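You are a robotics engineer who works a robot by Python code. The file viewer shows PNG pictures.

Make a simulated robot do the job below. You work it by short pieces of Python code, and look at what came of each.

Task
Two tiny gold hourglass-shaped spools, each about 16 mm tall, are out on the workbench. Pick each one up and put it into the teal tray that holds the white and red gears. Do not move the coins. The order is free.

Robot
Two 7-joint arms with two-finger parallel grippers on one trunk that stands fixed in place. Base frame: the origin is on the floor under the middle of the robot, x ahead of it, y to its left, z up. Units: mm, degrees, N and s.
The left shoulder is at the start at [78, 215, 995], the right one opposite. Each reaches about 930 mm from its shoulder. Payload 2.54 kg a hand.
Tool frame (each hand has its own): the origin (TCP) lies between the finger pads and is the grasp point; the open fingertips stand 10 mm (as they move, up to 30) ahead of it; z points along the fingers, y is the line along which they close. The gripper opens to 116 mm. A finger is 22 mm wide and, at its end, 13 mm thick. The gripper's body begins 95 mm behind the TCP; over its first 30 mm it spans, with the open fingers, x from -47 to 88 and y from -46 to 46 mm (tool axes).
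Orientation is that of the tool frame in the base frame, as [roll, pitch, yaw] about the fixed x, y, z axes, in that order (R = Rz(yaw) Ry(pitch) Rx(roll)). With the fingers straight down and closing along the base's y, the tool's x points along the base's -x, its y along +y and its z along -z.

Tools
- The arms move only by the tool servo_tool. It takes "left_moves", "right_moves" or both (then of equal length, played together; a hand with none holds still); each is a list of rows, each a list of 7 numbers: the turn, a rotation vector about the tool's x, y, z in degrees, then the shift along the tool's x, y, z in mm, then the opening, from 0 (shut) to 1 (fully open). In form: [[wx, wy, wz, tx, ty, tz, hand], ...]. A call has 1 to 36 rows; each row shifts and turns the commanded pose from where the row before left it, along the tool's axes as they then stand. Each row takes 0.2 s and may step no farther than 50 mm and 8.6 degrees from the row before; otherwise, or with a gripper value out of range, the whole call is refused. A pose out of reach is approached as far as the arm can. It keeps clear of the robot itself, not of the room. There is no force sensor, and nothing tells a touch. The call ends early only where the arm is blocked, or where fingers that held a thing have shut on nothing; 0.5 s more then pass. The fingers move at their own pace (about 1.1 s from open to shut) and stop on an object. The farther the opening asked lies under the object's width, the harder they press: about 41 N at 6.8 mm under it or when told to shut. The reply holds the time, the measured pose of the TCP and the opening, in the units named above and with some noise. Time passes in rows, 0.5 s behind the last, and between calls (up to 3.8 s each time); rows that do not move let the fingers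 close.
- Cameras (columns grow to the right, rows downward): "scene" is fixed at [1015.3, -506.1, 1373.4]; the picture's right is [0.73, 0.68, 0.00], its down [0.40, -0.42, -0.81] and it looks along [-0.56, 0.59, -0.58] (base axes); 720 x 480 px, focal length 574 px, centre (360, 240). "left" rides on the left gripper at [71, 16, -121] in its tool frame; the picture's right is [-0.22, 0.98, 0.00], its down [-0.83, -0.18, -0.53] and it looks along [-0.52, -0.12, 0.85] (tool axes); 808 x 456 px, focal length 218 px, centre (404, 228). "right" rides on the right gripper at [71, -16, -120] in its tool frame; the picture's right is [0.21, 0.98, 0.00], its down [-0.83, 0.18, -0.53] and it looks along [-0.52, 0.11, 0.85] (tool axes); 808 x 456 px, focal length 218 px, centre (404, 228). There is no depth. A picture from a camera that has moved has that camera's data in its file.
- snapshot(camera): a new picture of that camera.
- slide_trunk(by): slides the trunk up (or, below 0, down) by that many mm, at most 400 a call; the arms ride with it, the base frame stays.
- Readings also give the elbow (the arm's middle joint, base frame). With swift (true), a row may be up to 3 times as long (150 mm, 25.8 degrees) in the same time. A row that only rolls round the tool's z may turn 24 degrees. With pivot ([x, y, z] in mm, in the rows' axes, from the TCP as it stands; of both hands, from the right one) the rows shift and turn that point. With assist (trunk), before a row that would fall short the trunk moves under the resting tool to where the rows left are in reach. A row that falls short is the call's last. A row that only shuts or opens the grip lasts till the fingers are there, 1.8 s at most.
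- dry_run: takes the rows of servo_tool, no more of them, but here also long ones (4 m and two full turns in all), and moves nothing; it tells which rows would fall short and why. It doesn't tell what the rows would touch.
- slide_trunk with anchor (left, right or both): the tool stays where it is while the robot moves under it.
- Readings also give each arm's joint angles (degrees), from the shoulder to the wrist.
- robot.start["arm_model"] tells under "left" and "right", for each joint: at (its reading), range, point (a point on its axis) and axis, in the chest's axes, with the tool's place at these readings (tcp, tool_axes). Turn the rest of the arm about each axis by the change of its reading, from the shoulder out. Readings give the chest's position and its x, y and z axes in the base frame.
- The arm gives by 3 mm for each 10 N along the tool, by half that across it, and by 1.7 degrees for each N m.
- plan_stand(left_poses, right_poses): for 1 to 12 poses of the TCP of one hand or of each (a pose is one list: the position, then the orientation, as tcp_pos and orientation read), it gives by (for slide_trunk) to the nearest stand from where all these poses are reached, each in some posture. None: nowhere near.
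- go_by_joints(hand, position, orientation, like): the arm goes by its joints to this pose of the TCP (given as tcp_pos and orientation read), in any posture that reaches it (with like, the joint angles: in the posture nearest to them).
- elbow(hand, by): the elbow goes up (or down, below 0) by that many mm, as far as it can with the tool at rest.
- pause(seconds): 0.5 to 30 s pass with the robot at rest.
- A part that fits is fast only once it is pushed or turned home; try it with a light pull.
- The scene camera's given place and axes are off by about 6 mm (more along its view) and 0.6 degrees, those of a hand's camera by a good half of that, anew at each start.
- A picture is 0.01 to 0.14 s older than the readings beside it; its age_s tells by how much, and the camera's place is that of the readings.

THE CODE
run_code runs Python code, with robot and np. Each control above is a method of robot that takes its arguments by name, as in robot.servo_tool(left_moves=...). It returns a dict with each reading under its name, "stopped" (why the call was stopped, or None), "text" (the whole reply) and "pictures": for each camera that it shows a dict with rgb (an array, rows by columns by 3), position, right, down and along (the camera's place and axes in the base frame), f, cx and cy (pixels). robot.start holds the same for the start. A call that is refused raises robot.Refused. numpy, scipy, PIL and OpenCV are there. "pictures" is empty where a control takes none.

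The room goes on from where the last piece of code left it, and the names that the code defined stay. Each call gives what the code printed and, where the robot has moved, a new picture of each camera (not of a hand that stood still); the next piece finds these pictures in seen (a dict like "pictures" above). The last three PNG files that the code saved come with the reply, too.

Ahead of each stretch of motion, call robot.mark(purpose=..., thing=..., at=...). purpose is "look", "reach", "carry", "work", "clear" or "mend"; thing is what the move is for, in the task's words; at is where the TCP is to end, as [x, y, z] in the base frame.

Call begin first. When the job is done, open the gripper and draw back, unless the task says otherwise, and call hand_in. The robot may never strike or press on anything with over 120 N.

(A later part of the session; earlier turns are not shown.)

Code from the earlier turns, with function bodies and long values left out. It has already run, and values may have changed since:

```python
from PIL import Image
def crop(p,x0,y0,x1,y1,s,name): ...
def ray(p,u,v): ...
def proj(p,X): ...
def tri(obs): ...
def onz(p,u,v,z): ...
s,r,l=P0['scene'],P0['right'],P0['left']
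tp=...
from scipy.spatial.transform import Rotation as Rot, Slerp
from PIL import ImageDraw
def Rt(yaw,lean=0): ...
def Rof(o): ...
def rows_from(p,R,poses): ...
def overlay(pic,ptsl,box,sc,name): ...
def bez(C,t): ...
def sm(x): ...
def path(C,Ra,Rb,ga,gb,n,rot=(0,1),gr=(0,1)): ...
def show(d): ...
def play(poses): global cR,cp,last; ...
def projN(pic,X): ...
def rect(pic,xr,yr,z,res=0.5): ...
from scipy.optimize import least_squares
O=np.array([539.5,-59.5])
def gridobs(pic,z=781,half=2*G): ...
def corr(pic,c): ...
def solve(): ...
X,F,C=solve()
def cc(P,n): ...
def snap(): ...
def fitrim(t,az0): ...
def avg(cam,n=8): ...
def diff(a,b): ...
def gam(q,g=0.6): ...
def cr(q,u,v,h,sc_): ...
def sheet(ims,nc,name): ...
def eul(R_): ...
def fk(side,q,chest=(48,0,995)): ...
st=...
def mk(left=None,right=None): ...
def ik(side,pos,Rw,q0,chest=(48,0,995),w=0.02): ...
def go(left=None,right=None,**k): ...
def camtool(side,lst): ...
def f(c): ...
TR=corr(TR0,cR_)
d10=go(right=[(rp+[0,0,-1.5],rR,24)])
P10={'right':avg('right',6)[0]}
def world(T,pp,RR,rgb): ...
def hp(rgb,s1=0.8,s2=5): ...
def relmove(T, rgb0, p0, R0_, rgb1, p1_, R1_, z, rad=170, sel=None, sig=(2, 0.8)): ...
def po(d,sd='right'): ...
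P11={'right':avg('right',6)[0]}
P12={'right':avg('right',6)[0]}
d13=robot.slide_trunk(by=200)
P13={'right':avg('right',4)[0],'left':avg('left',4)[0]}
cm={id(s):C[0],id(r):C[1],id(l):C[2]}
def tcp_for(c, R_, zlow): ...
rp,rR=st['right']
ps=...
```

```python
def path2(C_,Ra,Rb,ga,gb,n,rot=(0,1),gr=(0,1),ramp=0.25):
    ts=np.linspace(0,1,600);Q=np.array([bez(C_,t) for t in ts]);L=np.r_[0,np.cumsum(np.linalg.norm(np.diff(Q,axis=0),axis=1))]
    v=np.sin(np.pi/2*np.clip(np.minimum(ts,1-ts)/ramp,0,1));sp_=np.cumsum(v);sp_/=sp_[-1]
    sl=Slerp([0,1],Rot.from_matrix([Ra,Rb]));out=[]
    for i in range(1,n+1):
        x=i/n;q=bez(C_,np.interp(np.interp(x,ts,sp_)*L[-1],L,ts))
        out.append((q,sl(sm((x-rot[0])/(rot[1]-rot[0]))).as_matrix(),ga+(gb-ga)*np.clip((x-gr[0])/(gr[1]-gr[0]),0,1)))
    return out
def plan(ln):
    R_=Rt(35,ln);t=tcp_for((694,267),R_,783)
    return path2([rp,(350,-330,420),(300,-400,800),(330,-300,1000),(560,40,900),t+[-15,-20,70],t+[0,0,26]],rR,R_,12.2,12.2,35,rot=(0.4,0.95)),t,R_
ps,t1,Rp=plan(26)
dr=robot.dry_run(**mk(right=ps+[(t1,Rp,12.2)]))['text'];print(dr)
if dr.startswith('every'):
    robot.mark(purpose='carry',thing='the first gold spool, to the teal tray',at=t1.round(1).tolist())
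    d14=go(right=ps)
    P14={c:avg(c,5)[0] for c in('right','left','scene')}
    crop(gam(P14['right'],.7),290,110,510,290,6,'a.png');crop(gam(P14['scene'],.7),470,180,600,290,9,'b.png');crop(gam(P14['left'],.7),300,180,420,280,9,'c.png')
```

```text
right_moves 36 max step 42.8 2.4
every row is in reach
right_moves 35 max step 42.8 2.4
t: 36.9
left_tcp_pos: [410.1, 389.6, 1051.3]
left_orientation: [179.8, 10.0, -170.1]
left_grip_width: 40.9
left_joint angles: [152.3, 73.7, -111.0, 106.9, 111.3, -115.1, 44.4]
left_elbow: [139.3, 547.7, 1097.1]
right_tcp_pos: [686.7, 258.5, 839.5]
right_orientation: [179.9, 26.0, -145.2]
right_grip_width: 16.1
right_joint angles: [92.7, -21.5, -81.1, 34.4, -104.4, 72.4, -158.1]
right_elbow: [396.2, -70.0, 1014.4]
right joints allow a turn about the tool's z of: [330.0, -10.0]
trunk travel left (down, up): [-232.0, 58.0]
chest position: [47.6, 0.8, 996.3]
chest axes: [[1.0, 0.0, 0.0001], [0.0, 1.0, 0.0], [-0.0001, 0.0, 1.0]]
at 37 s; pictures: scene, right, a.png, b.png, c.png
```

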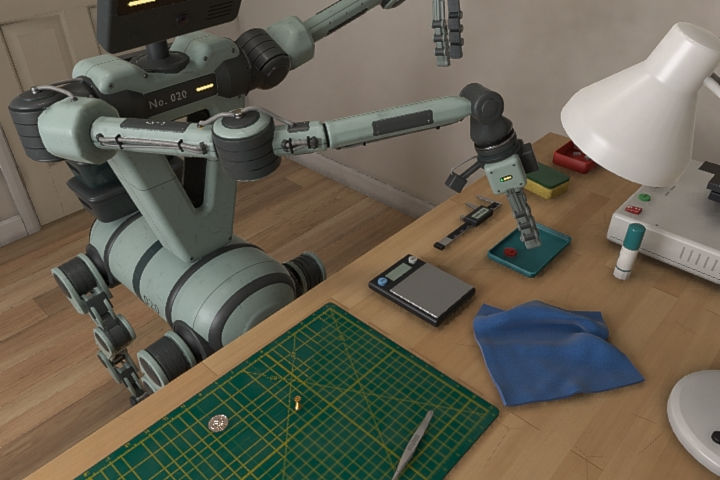

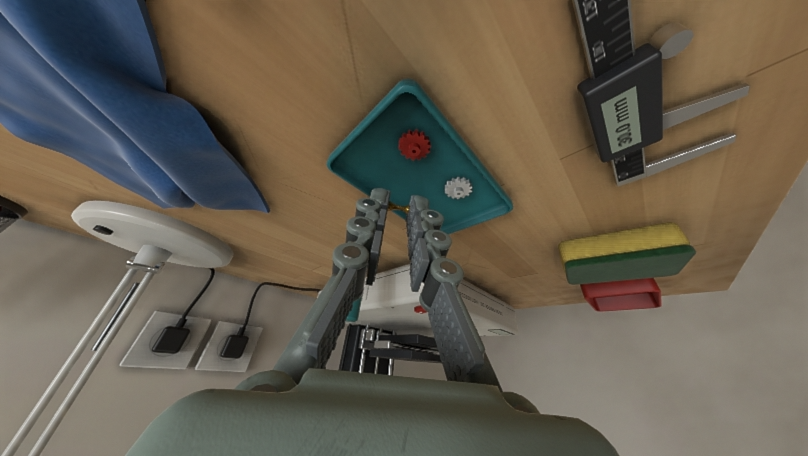

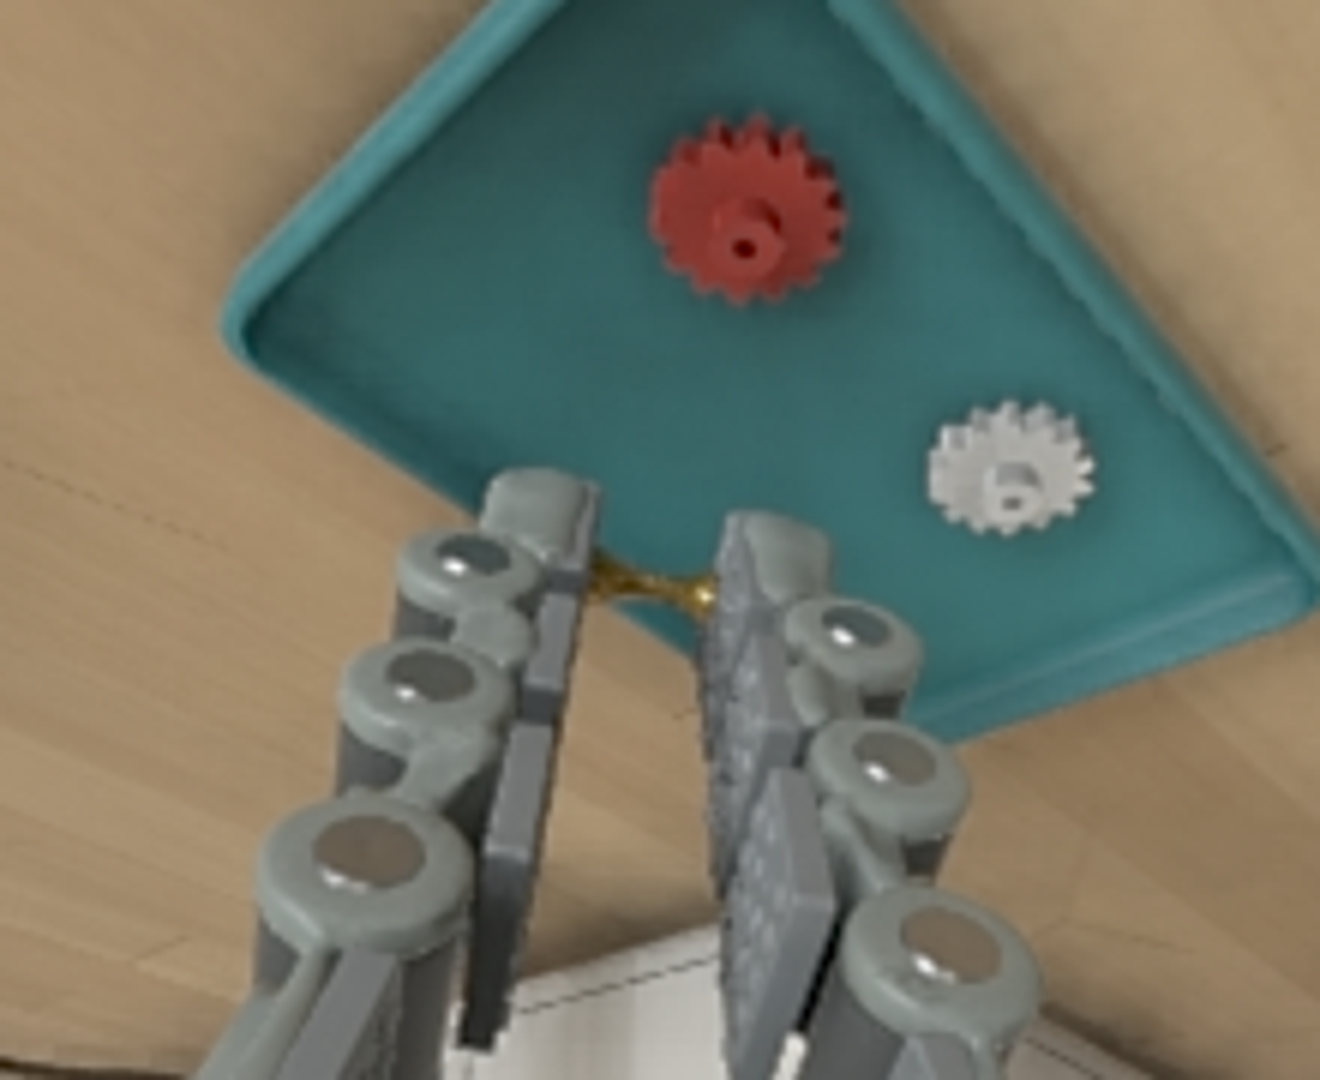

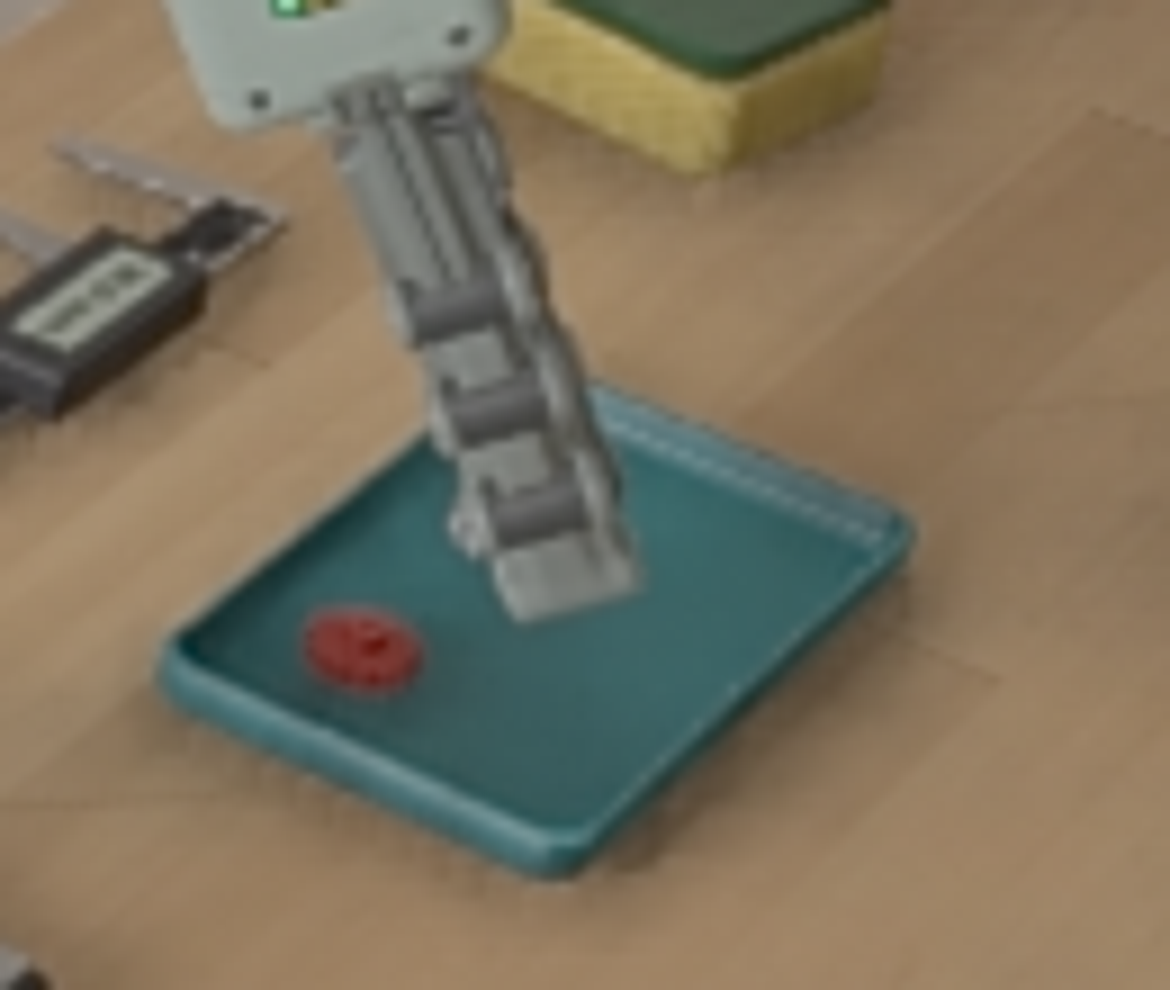

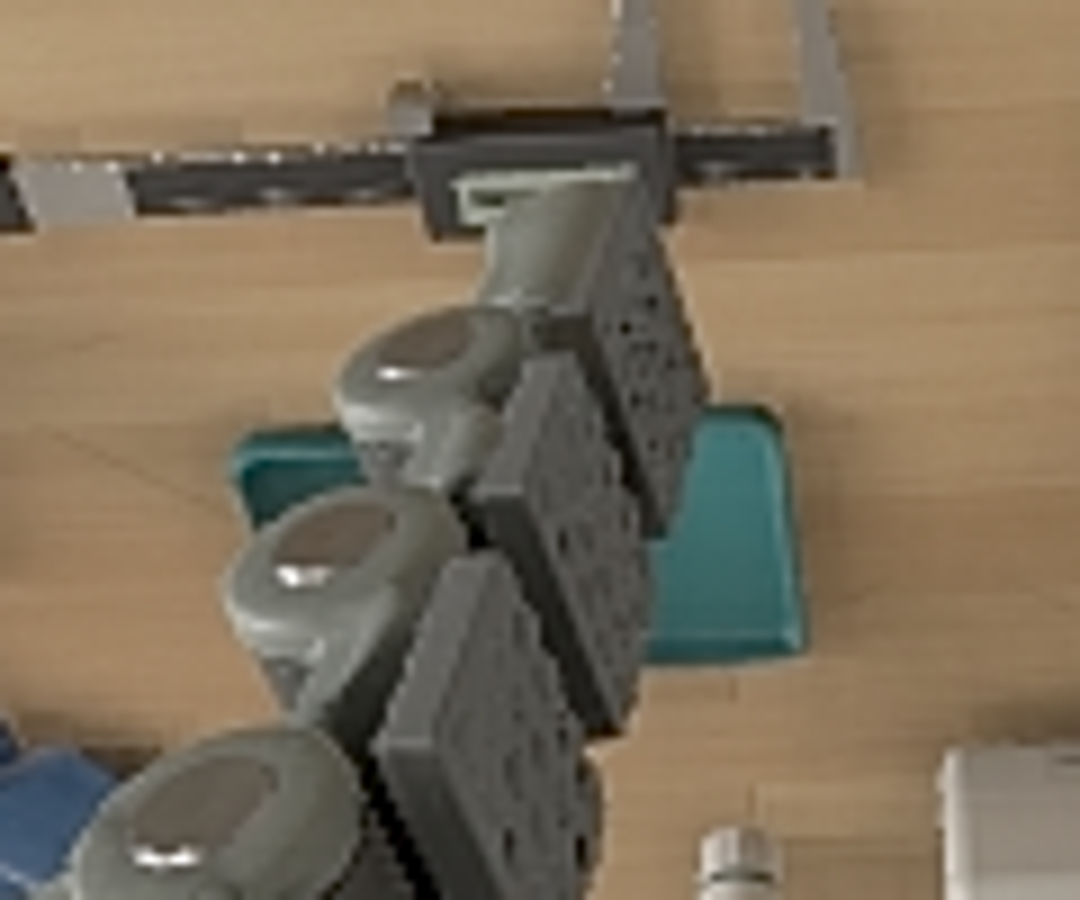

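```python
p14,R14=po(d14);c14=world(TR,p14,R14,P14['right']['rgb']);s14=cc(P14,'scene')
print('red hub',tri([(c14,290+744/6,110+248/6),(s14,470+371/9,180+640/9),(C[2],400+404/7,160+457/7)]))
print('red face',tri([(c14,290+748/6,110+215/6),(s14,470+364/9,180+645/9)]))
print('white face',tri([(c14,290+1012/6,110+473/6),(C[0],460+400/6,190+286/6)]))
print('corner',tri([(c14,290+235/6,110+335/6),(s14,470+560/9,180+843/9)]))
print('tip in scene',[((proj(s14,p14+R14@np.array(a))-[470,180])*9).round() for a in((10.3,-8,29.5),(10.3,-19,29.5),(-10.3,-19,29.5),(-10.3,-8,29.5))])
def topview(cam,z,polys,name,xr=(630,740),yr=(205,365),res=0.15):
    im=Image.fromarray(rect(gam(cam,.7),xr,yr,z,res));dr=ImageDraw.Draw(im)
    for P_ in polys: dr.polygon([((a[1]-yr[0])/res,(a[0]-xr[0])/res) for a in P_],outline='yellow')
    im.save(name)
def foot(t,R_,w): return [[t+R_@np.array(a) for a in((11,sg*w/2,20),(11,sg*(w/2+13),20),(-11,sg*(w/2+13),29.5),(-11,sg*w/2,29.5))] for sg in(-1,1)]
topview(c14,788,foot(p14+[0,0,-26],R14,22),'a.png')
```

```text
red hub (array([668.1, 249.4, 789.3]), array([1.3, 0.4, 0.9]))
red face (array([667.1, 247.7, 788.2]), array([0.2, 0.2]))
white face (array([667. , 301.4, 788.7]), array([0.8, 0.8]))
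corner (array([725.7, 217.2, 791. ]), array([0.6, 0.6]))
tip in scene [array([527., 602.]), array([533., 638.]), array([645., 606.]), array([639., 571.])]
at 37 s; pictures: a.png
```

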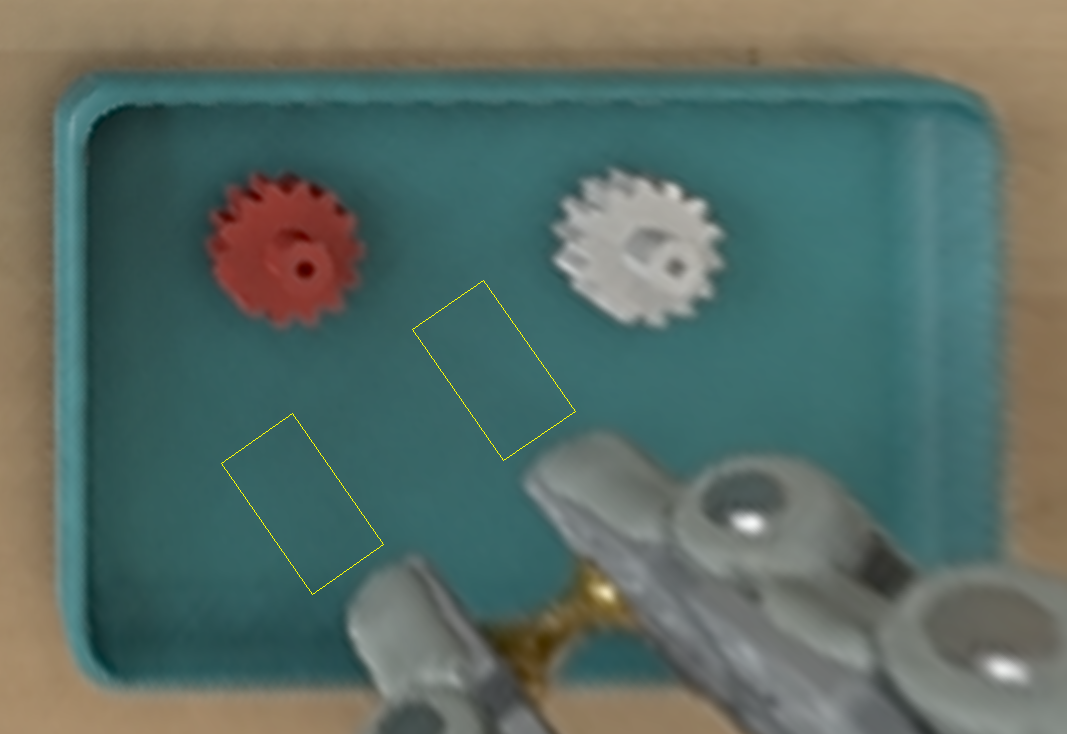

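```python
rp,rR=st['right'];g=rp+[-1,1,-24.3]
robot.mark(purpose='carry',thing='the first gold spool, to the teal tray',at=g.round(1).tolist())
d15=go(right=path([rp,g],rR,rR,12.2,12.2,5)+[(g,rR,21)])
P15={c:avg(c,4)[0] for c in('right','scene')}
crop(gam(P15['right'],.7),290,110,510,290,5,'a.png');crop(gam(P15['scene'],.7),470,180,600,290,8,'b.png')
```

```text
right_moves 6 max step 7.2 0.0
t: 38.6
left_tcp_pos: [410.1, 389.6, 1051.3]
left_orientation: [179.8, 10.0, -170.1]
left_grip_width: 40.9
left_joint angles: [152.3, 73.7, -111.0, 106.9, 111.3, -115.1, 44.4]
left_elbow: [139.4, 546.1, 1097.2]
right_tcp_pos: [685.3, 261.1, 815.7]
right_orientation: [179.8, 25.8, -145.1]
right_grip_width: 20.6
right_joint angles: [90.5, -21.2, -82.5, 35.5, -105.3, 70.6, -157.2]
right_elbow: [396.9, -72.8, 1000.4]
right joints allow a turn about the tool's z of: [330.0, -10.0]
trunk travel left (down, up): [-232.0, 58.0]
chest position: [47.6, 0.8, 996.3]
chest axes: [[1.0, 0.0, 0.0001], [0.0, 1.0, 0.0], [-0.0001, 0.0, 1.0]]
at 39 s; pictures: scene, right, a.png, b.png
```

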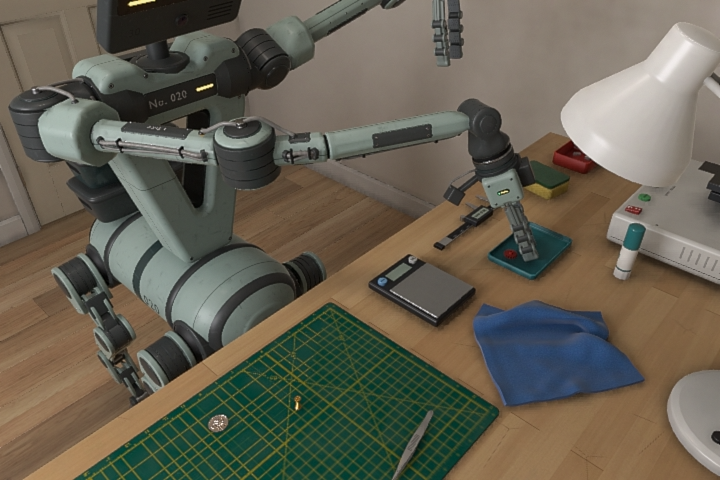

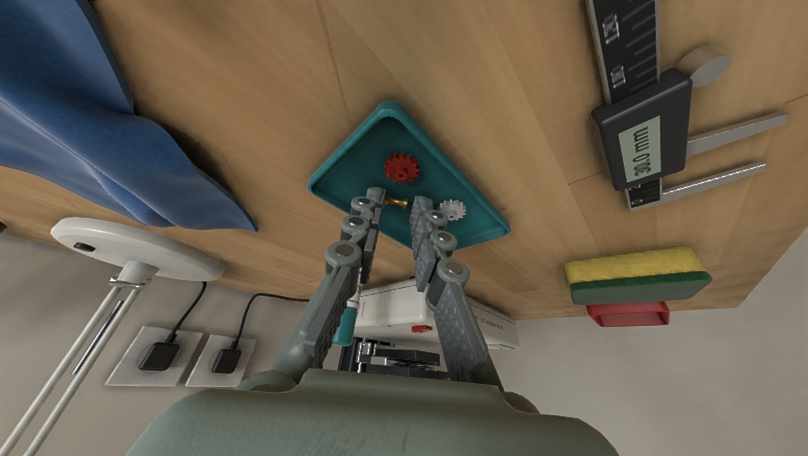

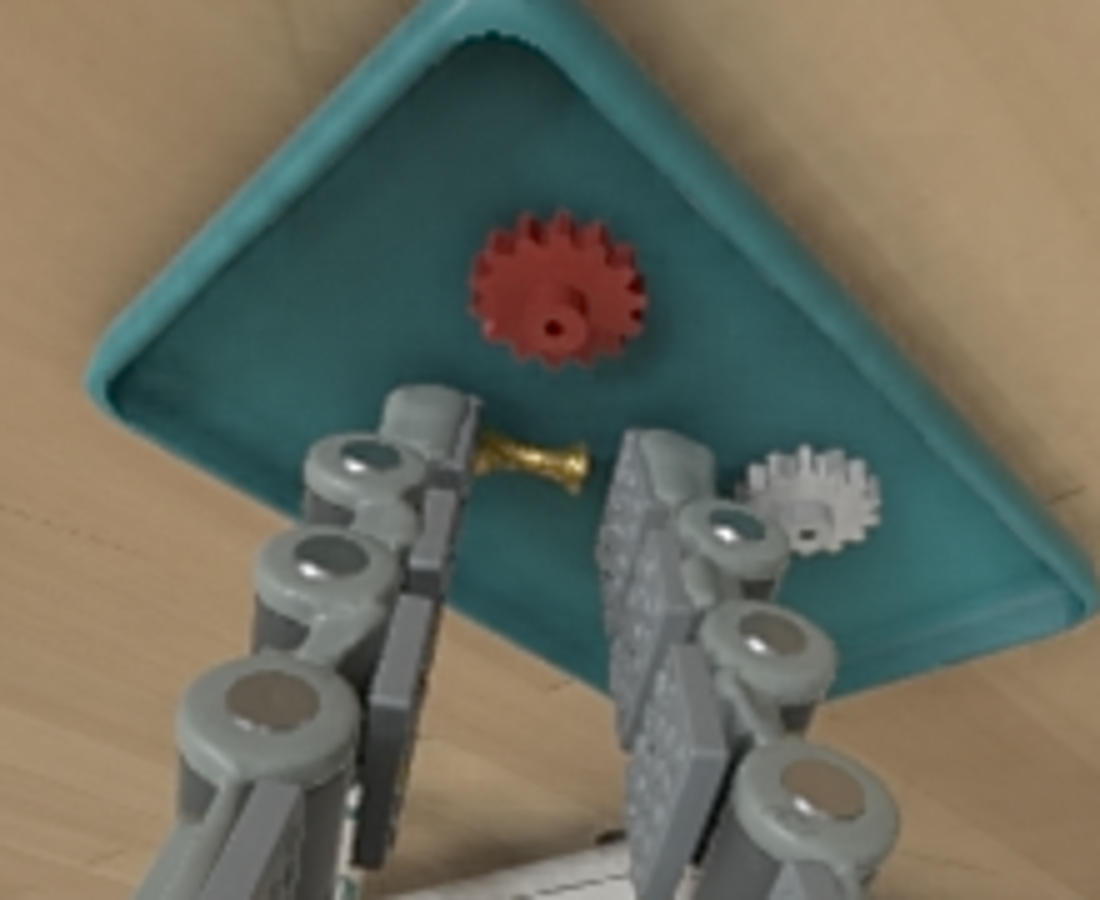

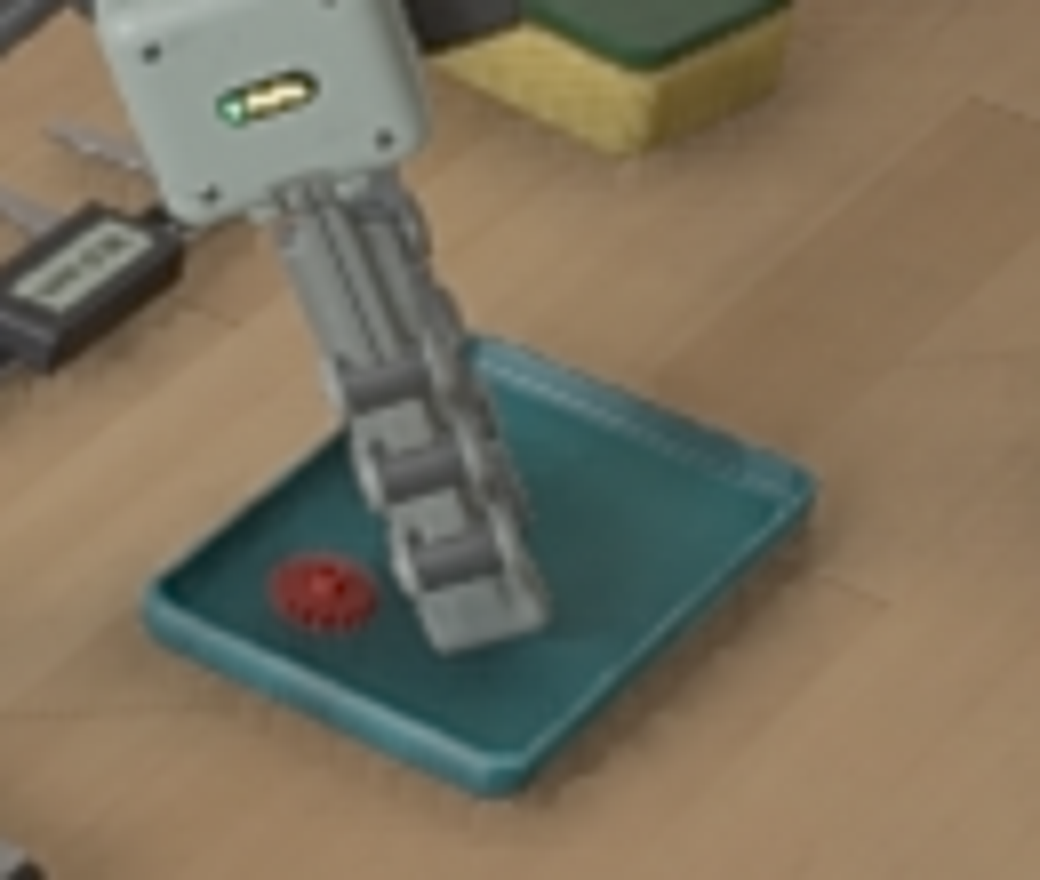

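```python
rp,rR=st['right'];RA=Rt(-65)
aA=np.array([638.4,-211.4,843])+RA@np.array([0,5,0])
up=[(rp+[-1,-1,5],rR,21),(rp+[-4,-3,18],rR,21)]
ps=path2([rp,rp+[-15,-10,110],(640,200,880),(620,-60,885),aA+[0,5,50],aA],rR,RA,21,28,21,rot=(0.12,0.97),gr=(4/21,6/21),ramp=0.3)
print([q.round().tolist() for q,_,_ in ps])
dr=robot.dry_run(**mk(right=ps+[(aA+[10,5,-32],RA,28)]))['text'];print(dr)
a=np.array(mk(right=ps)['right_moves'])
if dr.startswith('every') and np.linalg.norm(a[:,:3],axis=1).max()<8.6:
    robot.mark(purpose='reach',thing='the second gold spool',at=(aA-[0,0,20]).round(1).tolist())
    d16=go(right=ps)
    P16={c:avg(c,5)[0] for c in('right','scene')}
    crop(gam(P16['right'],.7),345,150,465,250,10,'a.png');crop(gam(P16['scene'],.7),255,345,345,425,12,'b.png')
```

```text
[[683.0, 261.0, 820.0], [681.0, 259.0, 832.0], [677.0, 255.0, 850.0], [671.0, 241.0, 869.0], [663.0, 216.0, 881.0], [656.0, 186.0, 886.0], [651.0, 154.0, 888.0], [646.0, 122.0, 889.0], [643.0, 90.0, 888.0], [641.0, 58.0, 888.0], [639.0, 26.0, 887.0], [637.0, -6.0, 886.0], [636.0, -39.0, 884.0], [636.0, -71.0, 883.0], [636.0, -103.0, 880.0], [637.0, -134.0, 877.0], [639.0, -163.0, 873.0], [641.0, -186.0, 866.0], [642.0, -202.0, 856.0], [643.0, -209.0, 847.0], [643.0, -209.0, 843.0]]
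right_moves 22 max step 33.9 8.6
every row is in reach
right_moves 21 max step 32.3 8.6
right_moves 21 max step 32.3 8.6
t: 43.1
left_tcp_pos: [410.3, 389.6, 1051.2]
left_orientation: [179.8, 10.0, -170.1]
left_grip_width: 40.9
left_joint angles: [152.3, 73.5, -110.9, 106.7, 111.4, -115.2, 44.4]
left_elbow: [140.1, 546.7, 1095.6]
right_tcp_pos: [644.6, -210.4, 843.1]
right_orientation: [-179.7, 0.3, 114.8]
right_grip_width: 28.3
right_joint angles: [92.0, 35.7, -79.2, 74.9, -91.7, 102.2, -75.6]
right_elbow: [372.5, -403.4, 1008.7]
right joints allow a turn about the tool's z of: [250.0, -90.0]
trunk travel left (down, up): [-232.0, 58.0]
chest position: [47.7, -0.5, 994.2]
chest axes: [[1.0, -0.0001, -0.0001], [0.0001, 1.0, -0.0001], [0.0001, 0.0001, 1.0]]
at 43 s; pictures: scene, right, a.png, b.png
```

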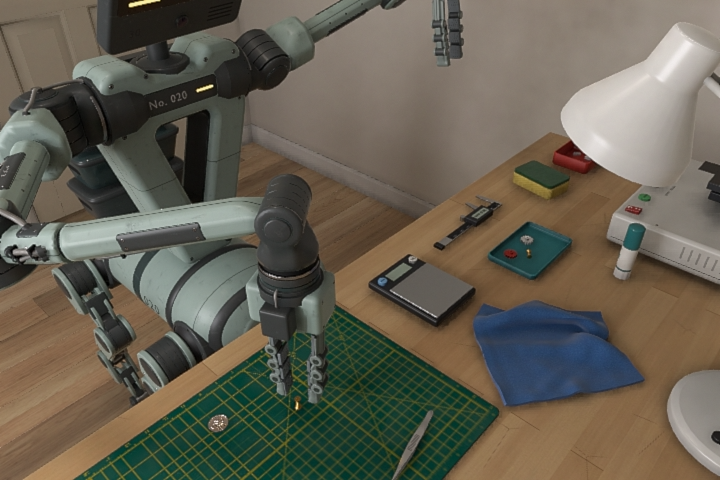

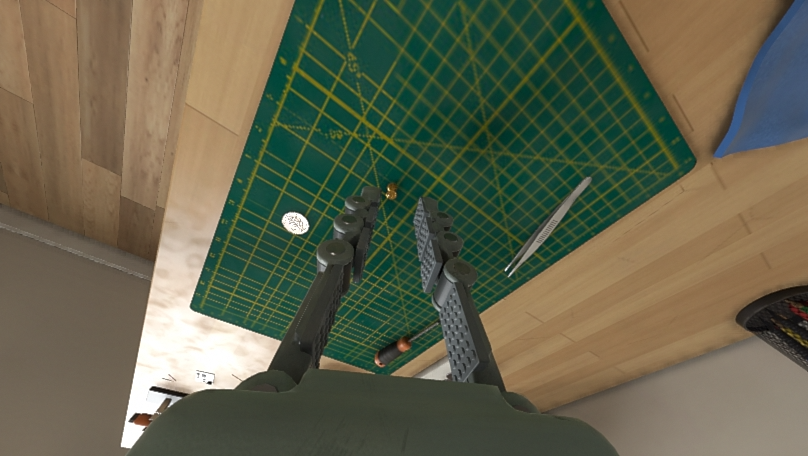

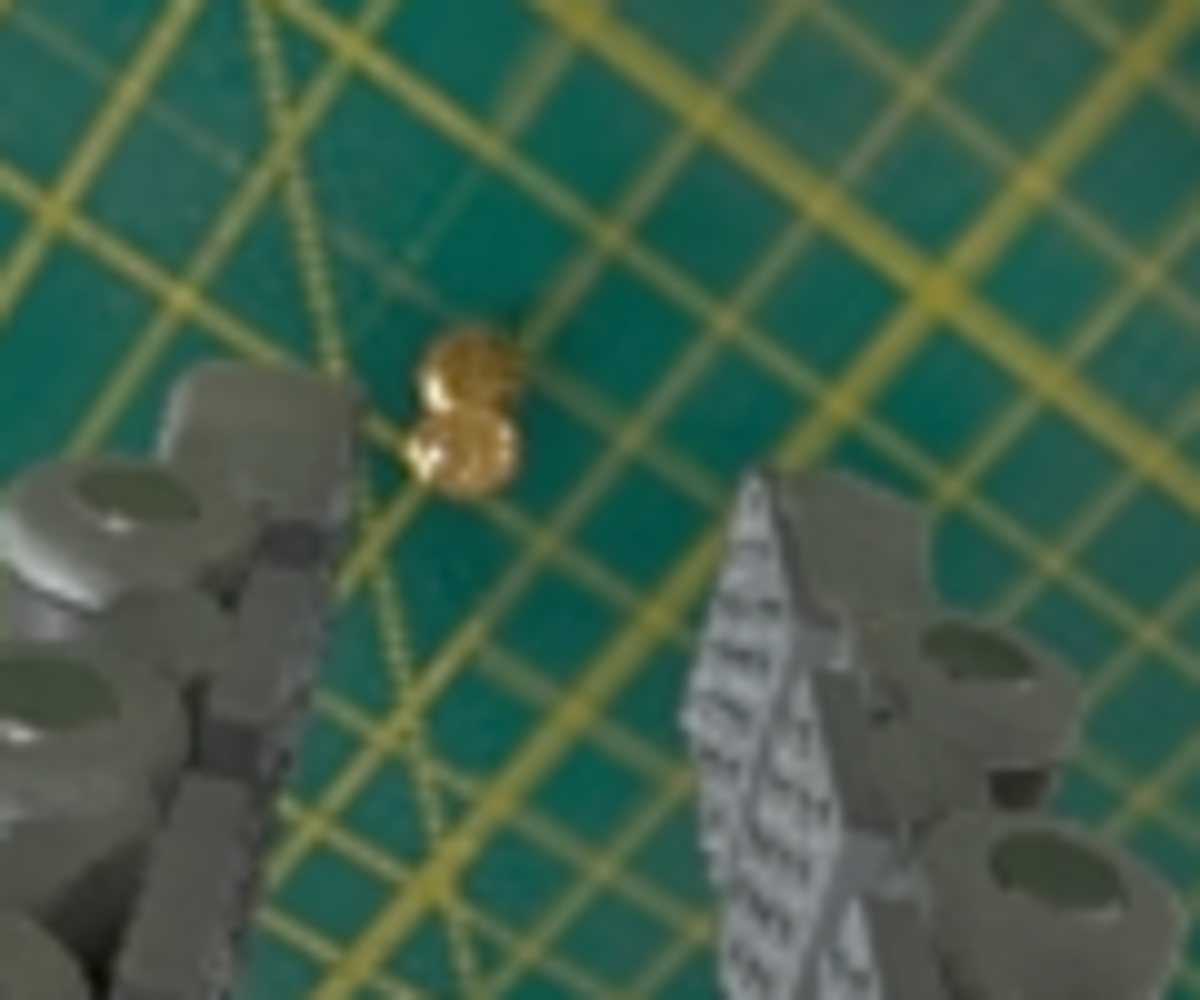

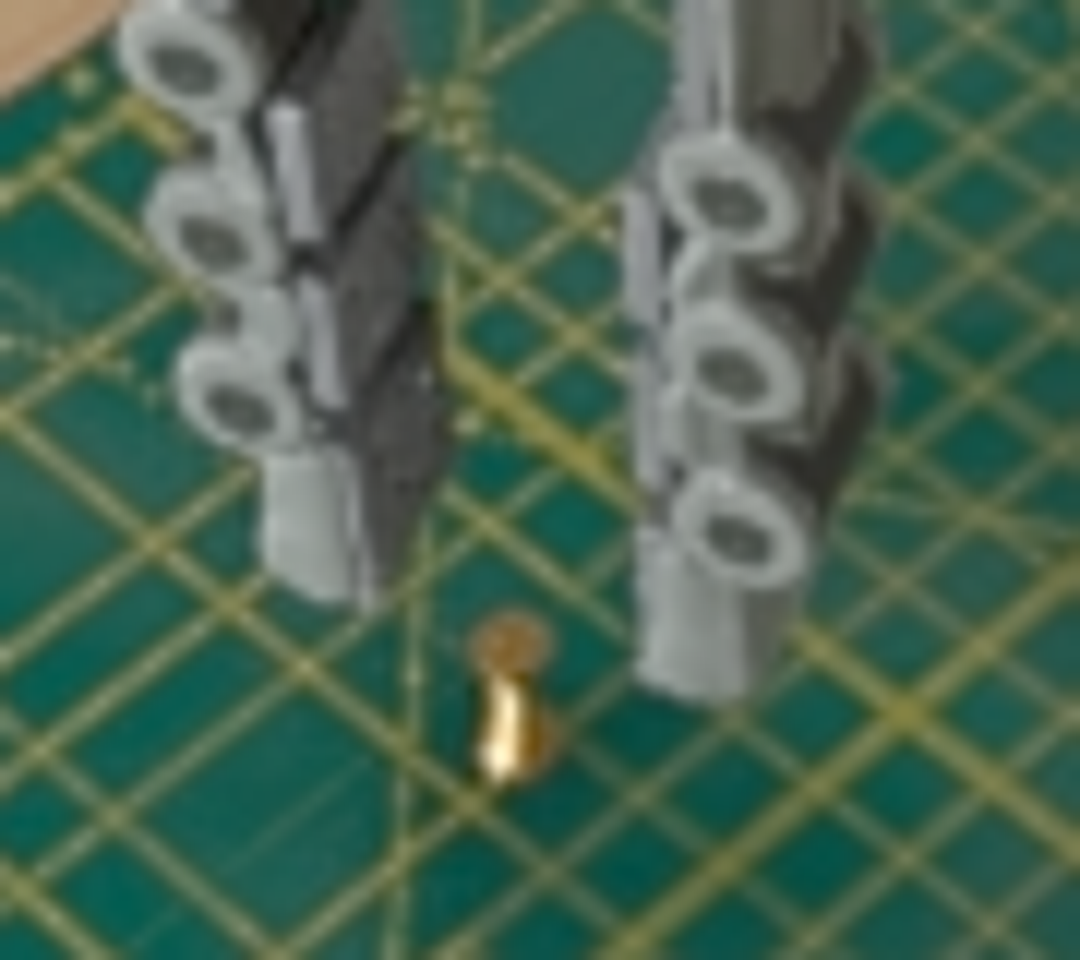

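```python
def matfit(rgb,pp,RR):
    global O
    O=X[18:20].copy();cam=world(TR,pp,RR,rgb);g=gridobs(cam,z=X[20])
    c_,s_=np.cos(np.radians(X[21])),np.sin(np.radians(X[21]))
    W=np.stack([X[18]+c_*g[:,0]-s_*g[:,1],X[19]+s_*g[:,0]+c_*g[:,1],np.full(len(g),X[20])],1)
    def f(x):
        u,v=projN(world(TR,pp+x[:3],Rot.from_rotvec(x[3:],degrees=True).as_matrix()@RR,None),W);return np.r_[u-g[:,2],v-g[:,3]]
    so=least_squares(f,np.zeros(6),loss='soft_l1',f_scale=.3);x=so.x
    print('grid pts',len(g),'med res',np.median(abs(so.fun)).round(2),'offset',x.round(2),'TCP over mat',(pp[2]+x[2]-X[20]).round(1))
    return pp+x[:3],Rot.from_rotvec(x[3:],degrees=True).as_matrix()@RR
p16,R16=po(d16);pm,Rm=matfit(P16['right']['rgb'],p16,R16)
s16=cc(P16,'scene')
for pp,RR in((p16,R16),(pm,Rm)):
    top=tri([(world(TR,pp,RR,None),345+46.5,150+45.2),(s16,255+511/12,345+645/12)]);print('top',top,'in tool',(RR.T@(top[0]-pp)).round(1))
    print('tips in scene',[((proj(s16,pp+RR@np.array(a))-[255,345])*12).round() for a in((-10.3,-14.1,30),(-10.3,14.1,30),(10.3,-14.1,30))])
print(onz(TR,345+46.5,150+45.2,45),onz(TR,345+47.3,150+37.3,61))
```

```text
grid pts 33 med res 0.11 offset [-0.91  1.27  1.55  0.47 -0.32  0.01] TCP over mat 62.8
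top (array([ 638.9, -212.4,  798.4]), array([0.4, 0.4])) in tool [ 0.8 -5.8 44.7]
tips in scene [array([379., 613.]), array([637., 684.]), array([461., 462.])]
top (array([ 638.6, -211.8,  797.6]), array([0.2, 0.2])) in tool [-0.3 -5.9 47. ]
tips in scene [array([385., 591.]), array([642., 660.]), array([466., 440.])]
[ 0.5 -6.1 45. ] [ 0.8 -6.2 61. ]
at 43 s; pictures: none, as the robot has not moved
```

```python
rp,rR=st['right']
offs=[(0,0,4),(0,0,11),(0,0.3,17),(0,1.7,19.5),(0,4,19.5),(0,6.3,19.5),(0,8.6,19.5),(0,10.9,19.5),(0,13,19.5),(0,15,19.5),(0,16.5,19.5)]
ps=[(rp+rR@np.array(o),rR,28) for o in offs]
robot.mark(purpose='work',thing='the second gold spool: lay it on its side for an end-to-end grip',at=ps[-1][0].round(1).tolist())
d17=go(right=ps)
P17={c:avg(c,3)[0] for c in('right','scene')}
crop(gam(P17['right'],.7),345,150,465,250,10,'a.png');crop(gam(P17['scene'],.7),265,355,355,435,12,'b.png')
```

```text
right_moves 11 max step 7.0 0.0
t: 45.5
left_tcp_pos: [410.2, 389.6, 1051.2]
left_orientation: [179.8, 10.0, -170.1]
left_grip_width: 40.9
left_joint angles: [152.3, 73.5, -110.9, 106.7, 111.4, -115.2, 44.4]
left_elbow: [140.1, 546.7, 1095.6]
right_tcp_pos: [658.8, -203.4, 822.9]
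right_orientation: [-179.7, 0.2, 114.9]
right_grip_width: 28.3
right_joint angles: [90.6, 33.2, -80.0, 70.9, -93.1, 100.2, -77.4]
right_elbow: [382.3, -389.3, 1000.1]
right joints allow a turn about the tool's z of: [250.0, -90.0]
trunk travel left (down, up): [-232.0, 58.0]
chest position: [47.6, -0.6, 994.2]
chest axes: [[1.0, 0.0, -0.0001], [0.0, 1.0, 0.0], [0.0001, 0.0, 1.0]]
at 46 s; pictures: scene, right, a.png, b.png
```

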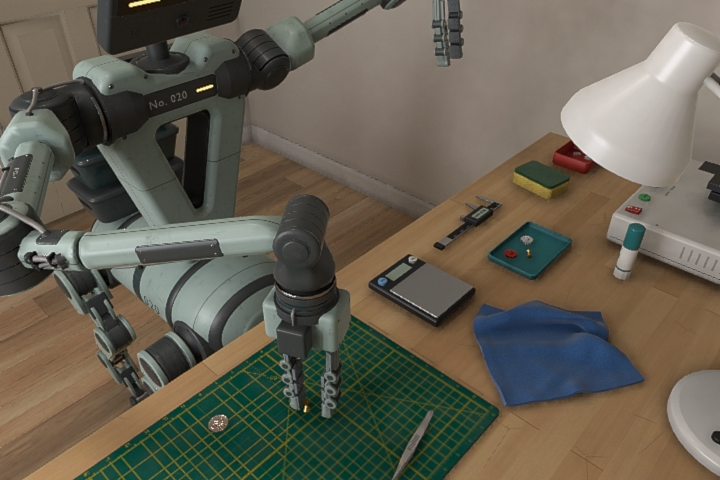

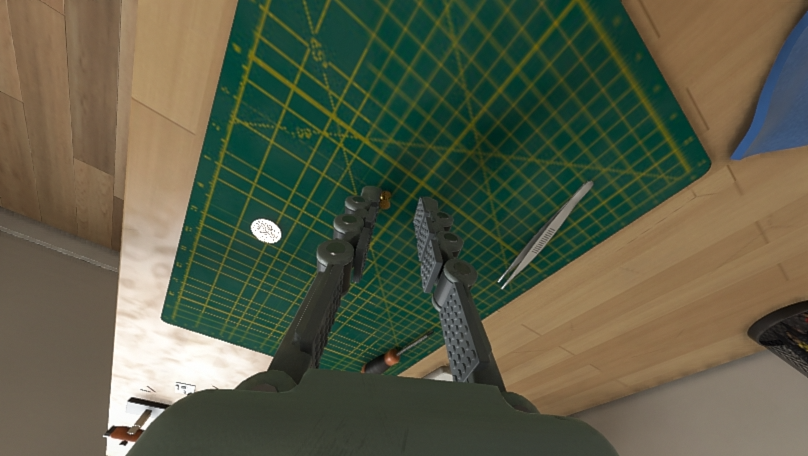

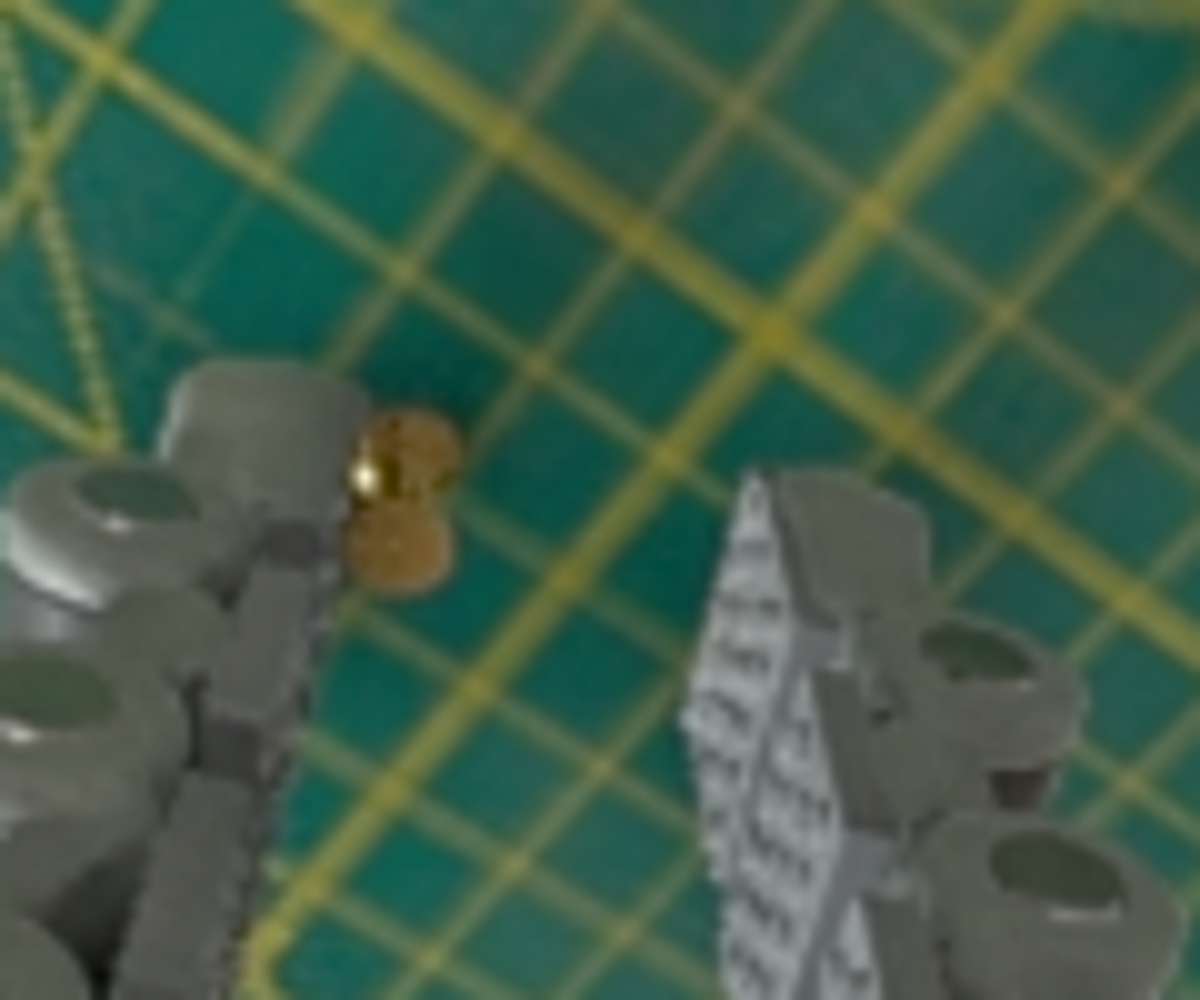

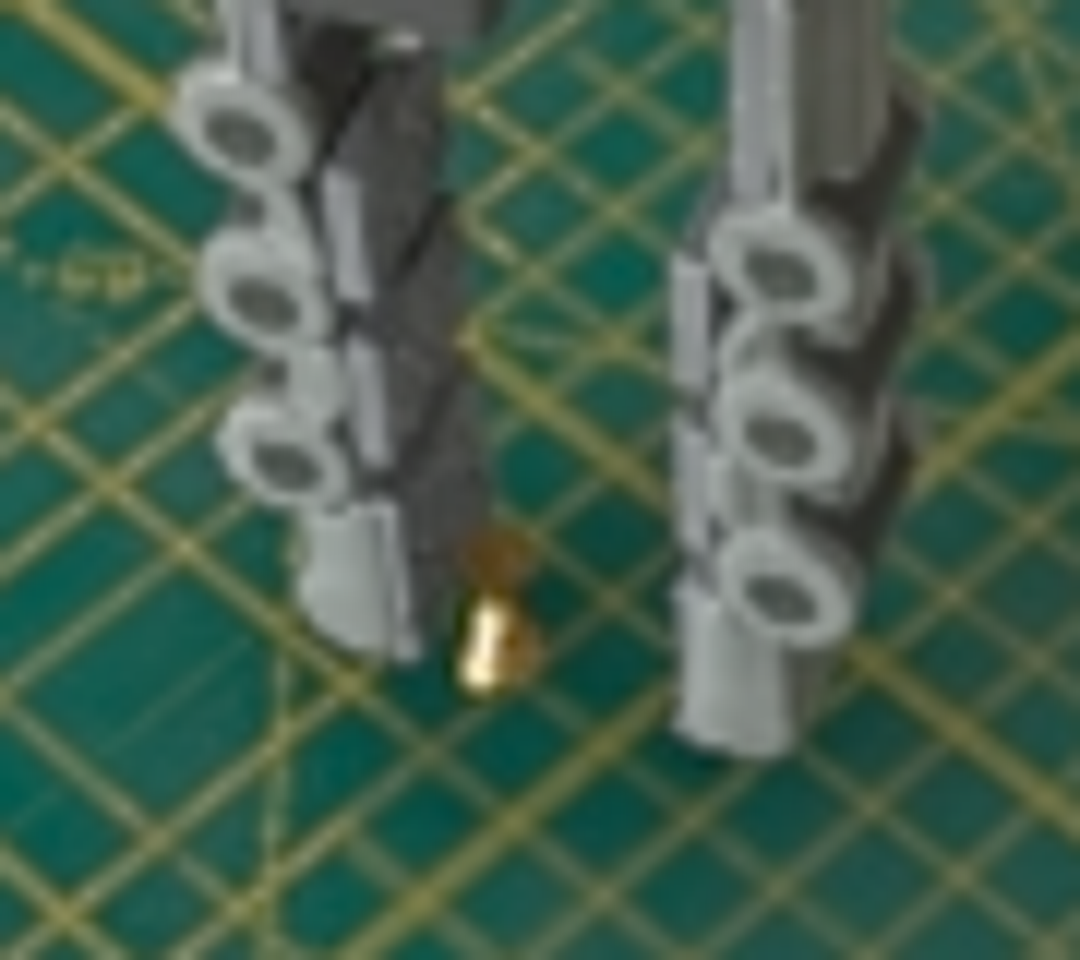

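```python
matfit(P17['right']['rgb'],*po(d17))
rp,rR=st['right']
offs=[(0,0.6,-1.2),(0,2.4,-2.8),(0,4.8,-4.0),(0,7.3,-4.2),(0,9.8,-4.2),(0,12,-4.2)]
ps=[(rp+rR@np.array(o),rR,28) for o in offs]
robot.mark(purpose='work',thing='the second gold spool: lay it on its side for an end-to-end grip',at=ps[-1][0].round(1).tolist())
d18=go(right=ps)
P18={c:avg(c,3)[0] for c in('right','scene')}
crop(gam(P18['right'],.7),345,150,465,250,10,'a.png');crop(gam(P18['scene'],.7),275,360,365,440,12,'b.png')
pm,Rm=matfit(P18['right']['rgb'],*po(d18))
```

```text
grid pts 28 med res 0.13 offset [ 0.04  0.87  1.74  0.23 -0.2  -0.08] TCP over mat 42.8
right_moves 6 max step 2.7 0.0
t: 47.0
left_tcp_pos: [410.2, 389.7, 1051.2]
left_orientation: [179.8, 10.0, -170.1]
left_grip_width: 40.9
left_joint angles: [152.3, 73.5, -110.9, 106.7, 111.3, -115.2, 44.4]
left_elbow: [140.1, 546.7, 1095.6]
right_tcp_pos: [669.5, -195.7, 826.8]
right_orientation: [-179.7, 0.2, 114.8]
right_grip_width: 28.3
right_joint angles: [91.2, 30.8, -80.1, 67.3, -93.3, 100.4, -78.6]
right_elbow: [390.8, -377.4, 1005.1]
right joints allow a turn about the tool's z of: [250.0, -90.0]
trunk travel left (down, up): [-232.0, 58.0]
chest position: [47.6, -0.5, 994.2]
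chest axes: [[1.0, 0.0, -0.0001], [0.0, 1.0, -0.0001], [0.0001, 0.0001, 1.0]]
grid pts 29 med res 0.14 offset [ 0.12 -0.4   1.9   0.23 -0.18 -0.04] TCP over mat 46.8
at 47 s; pictures: scene, right, a.png, b.png
```

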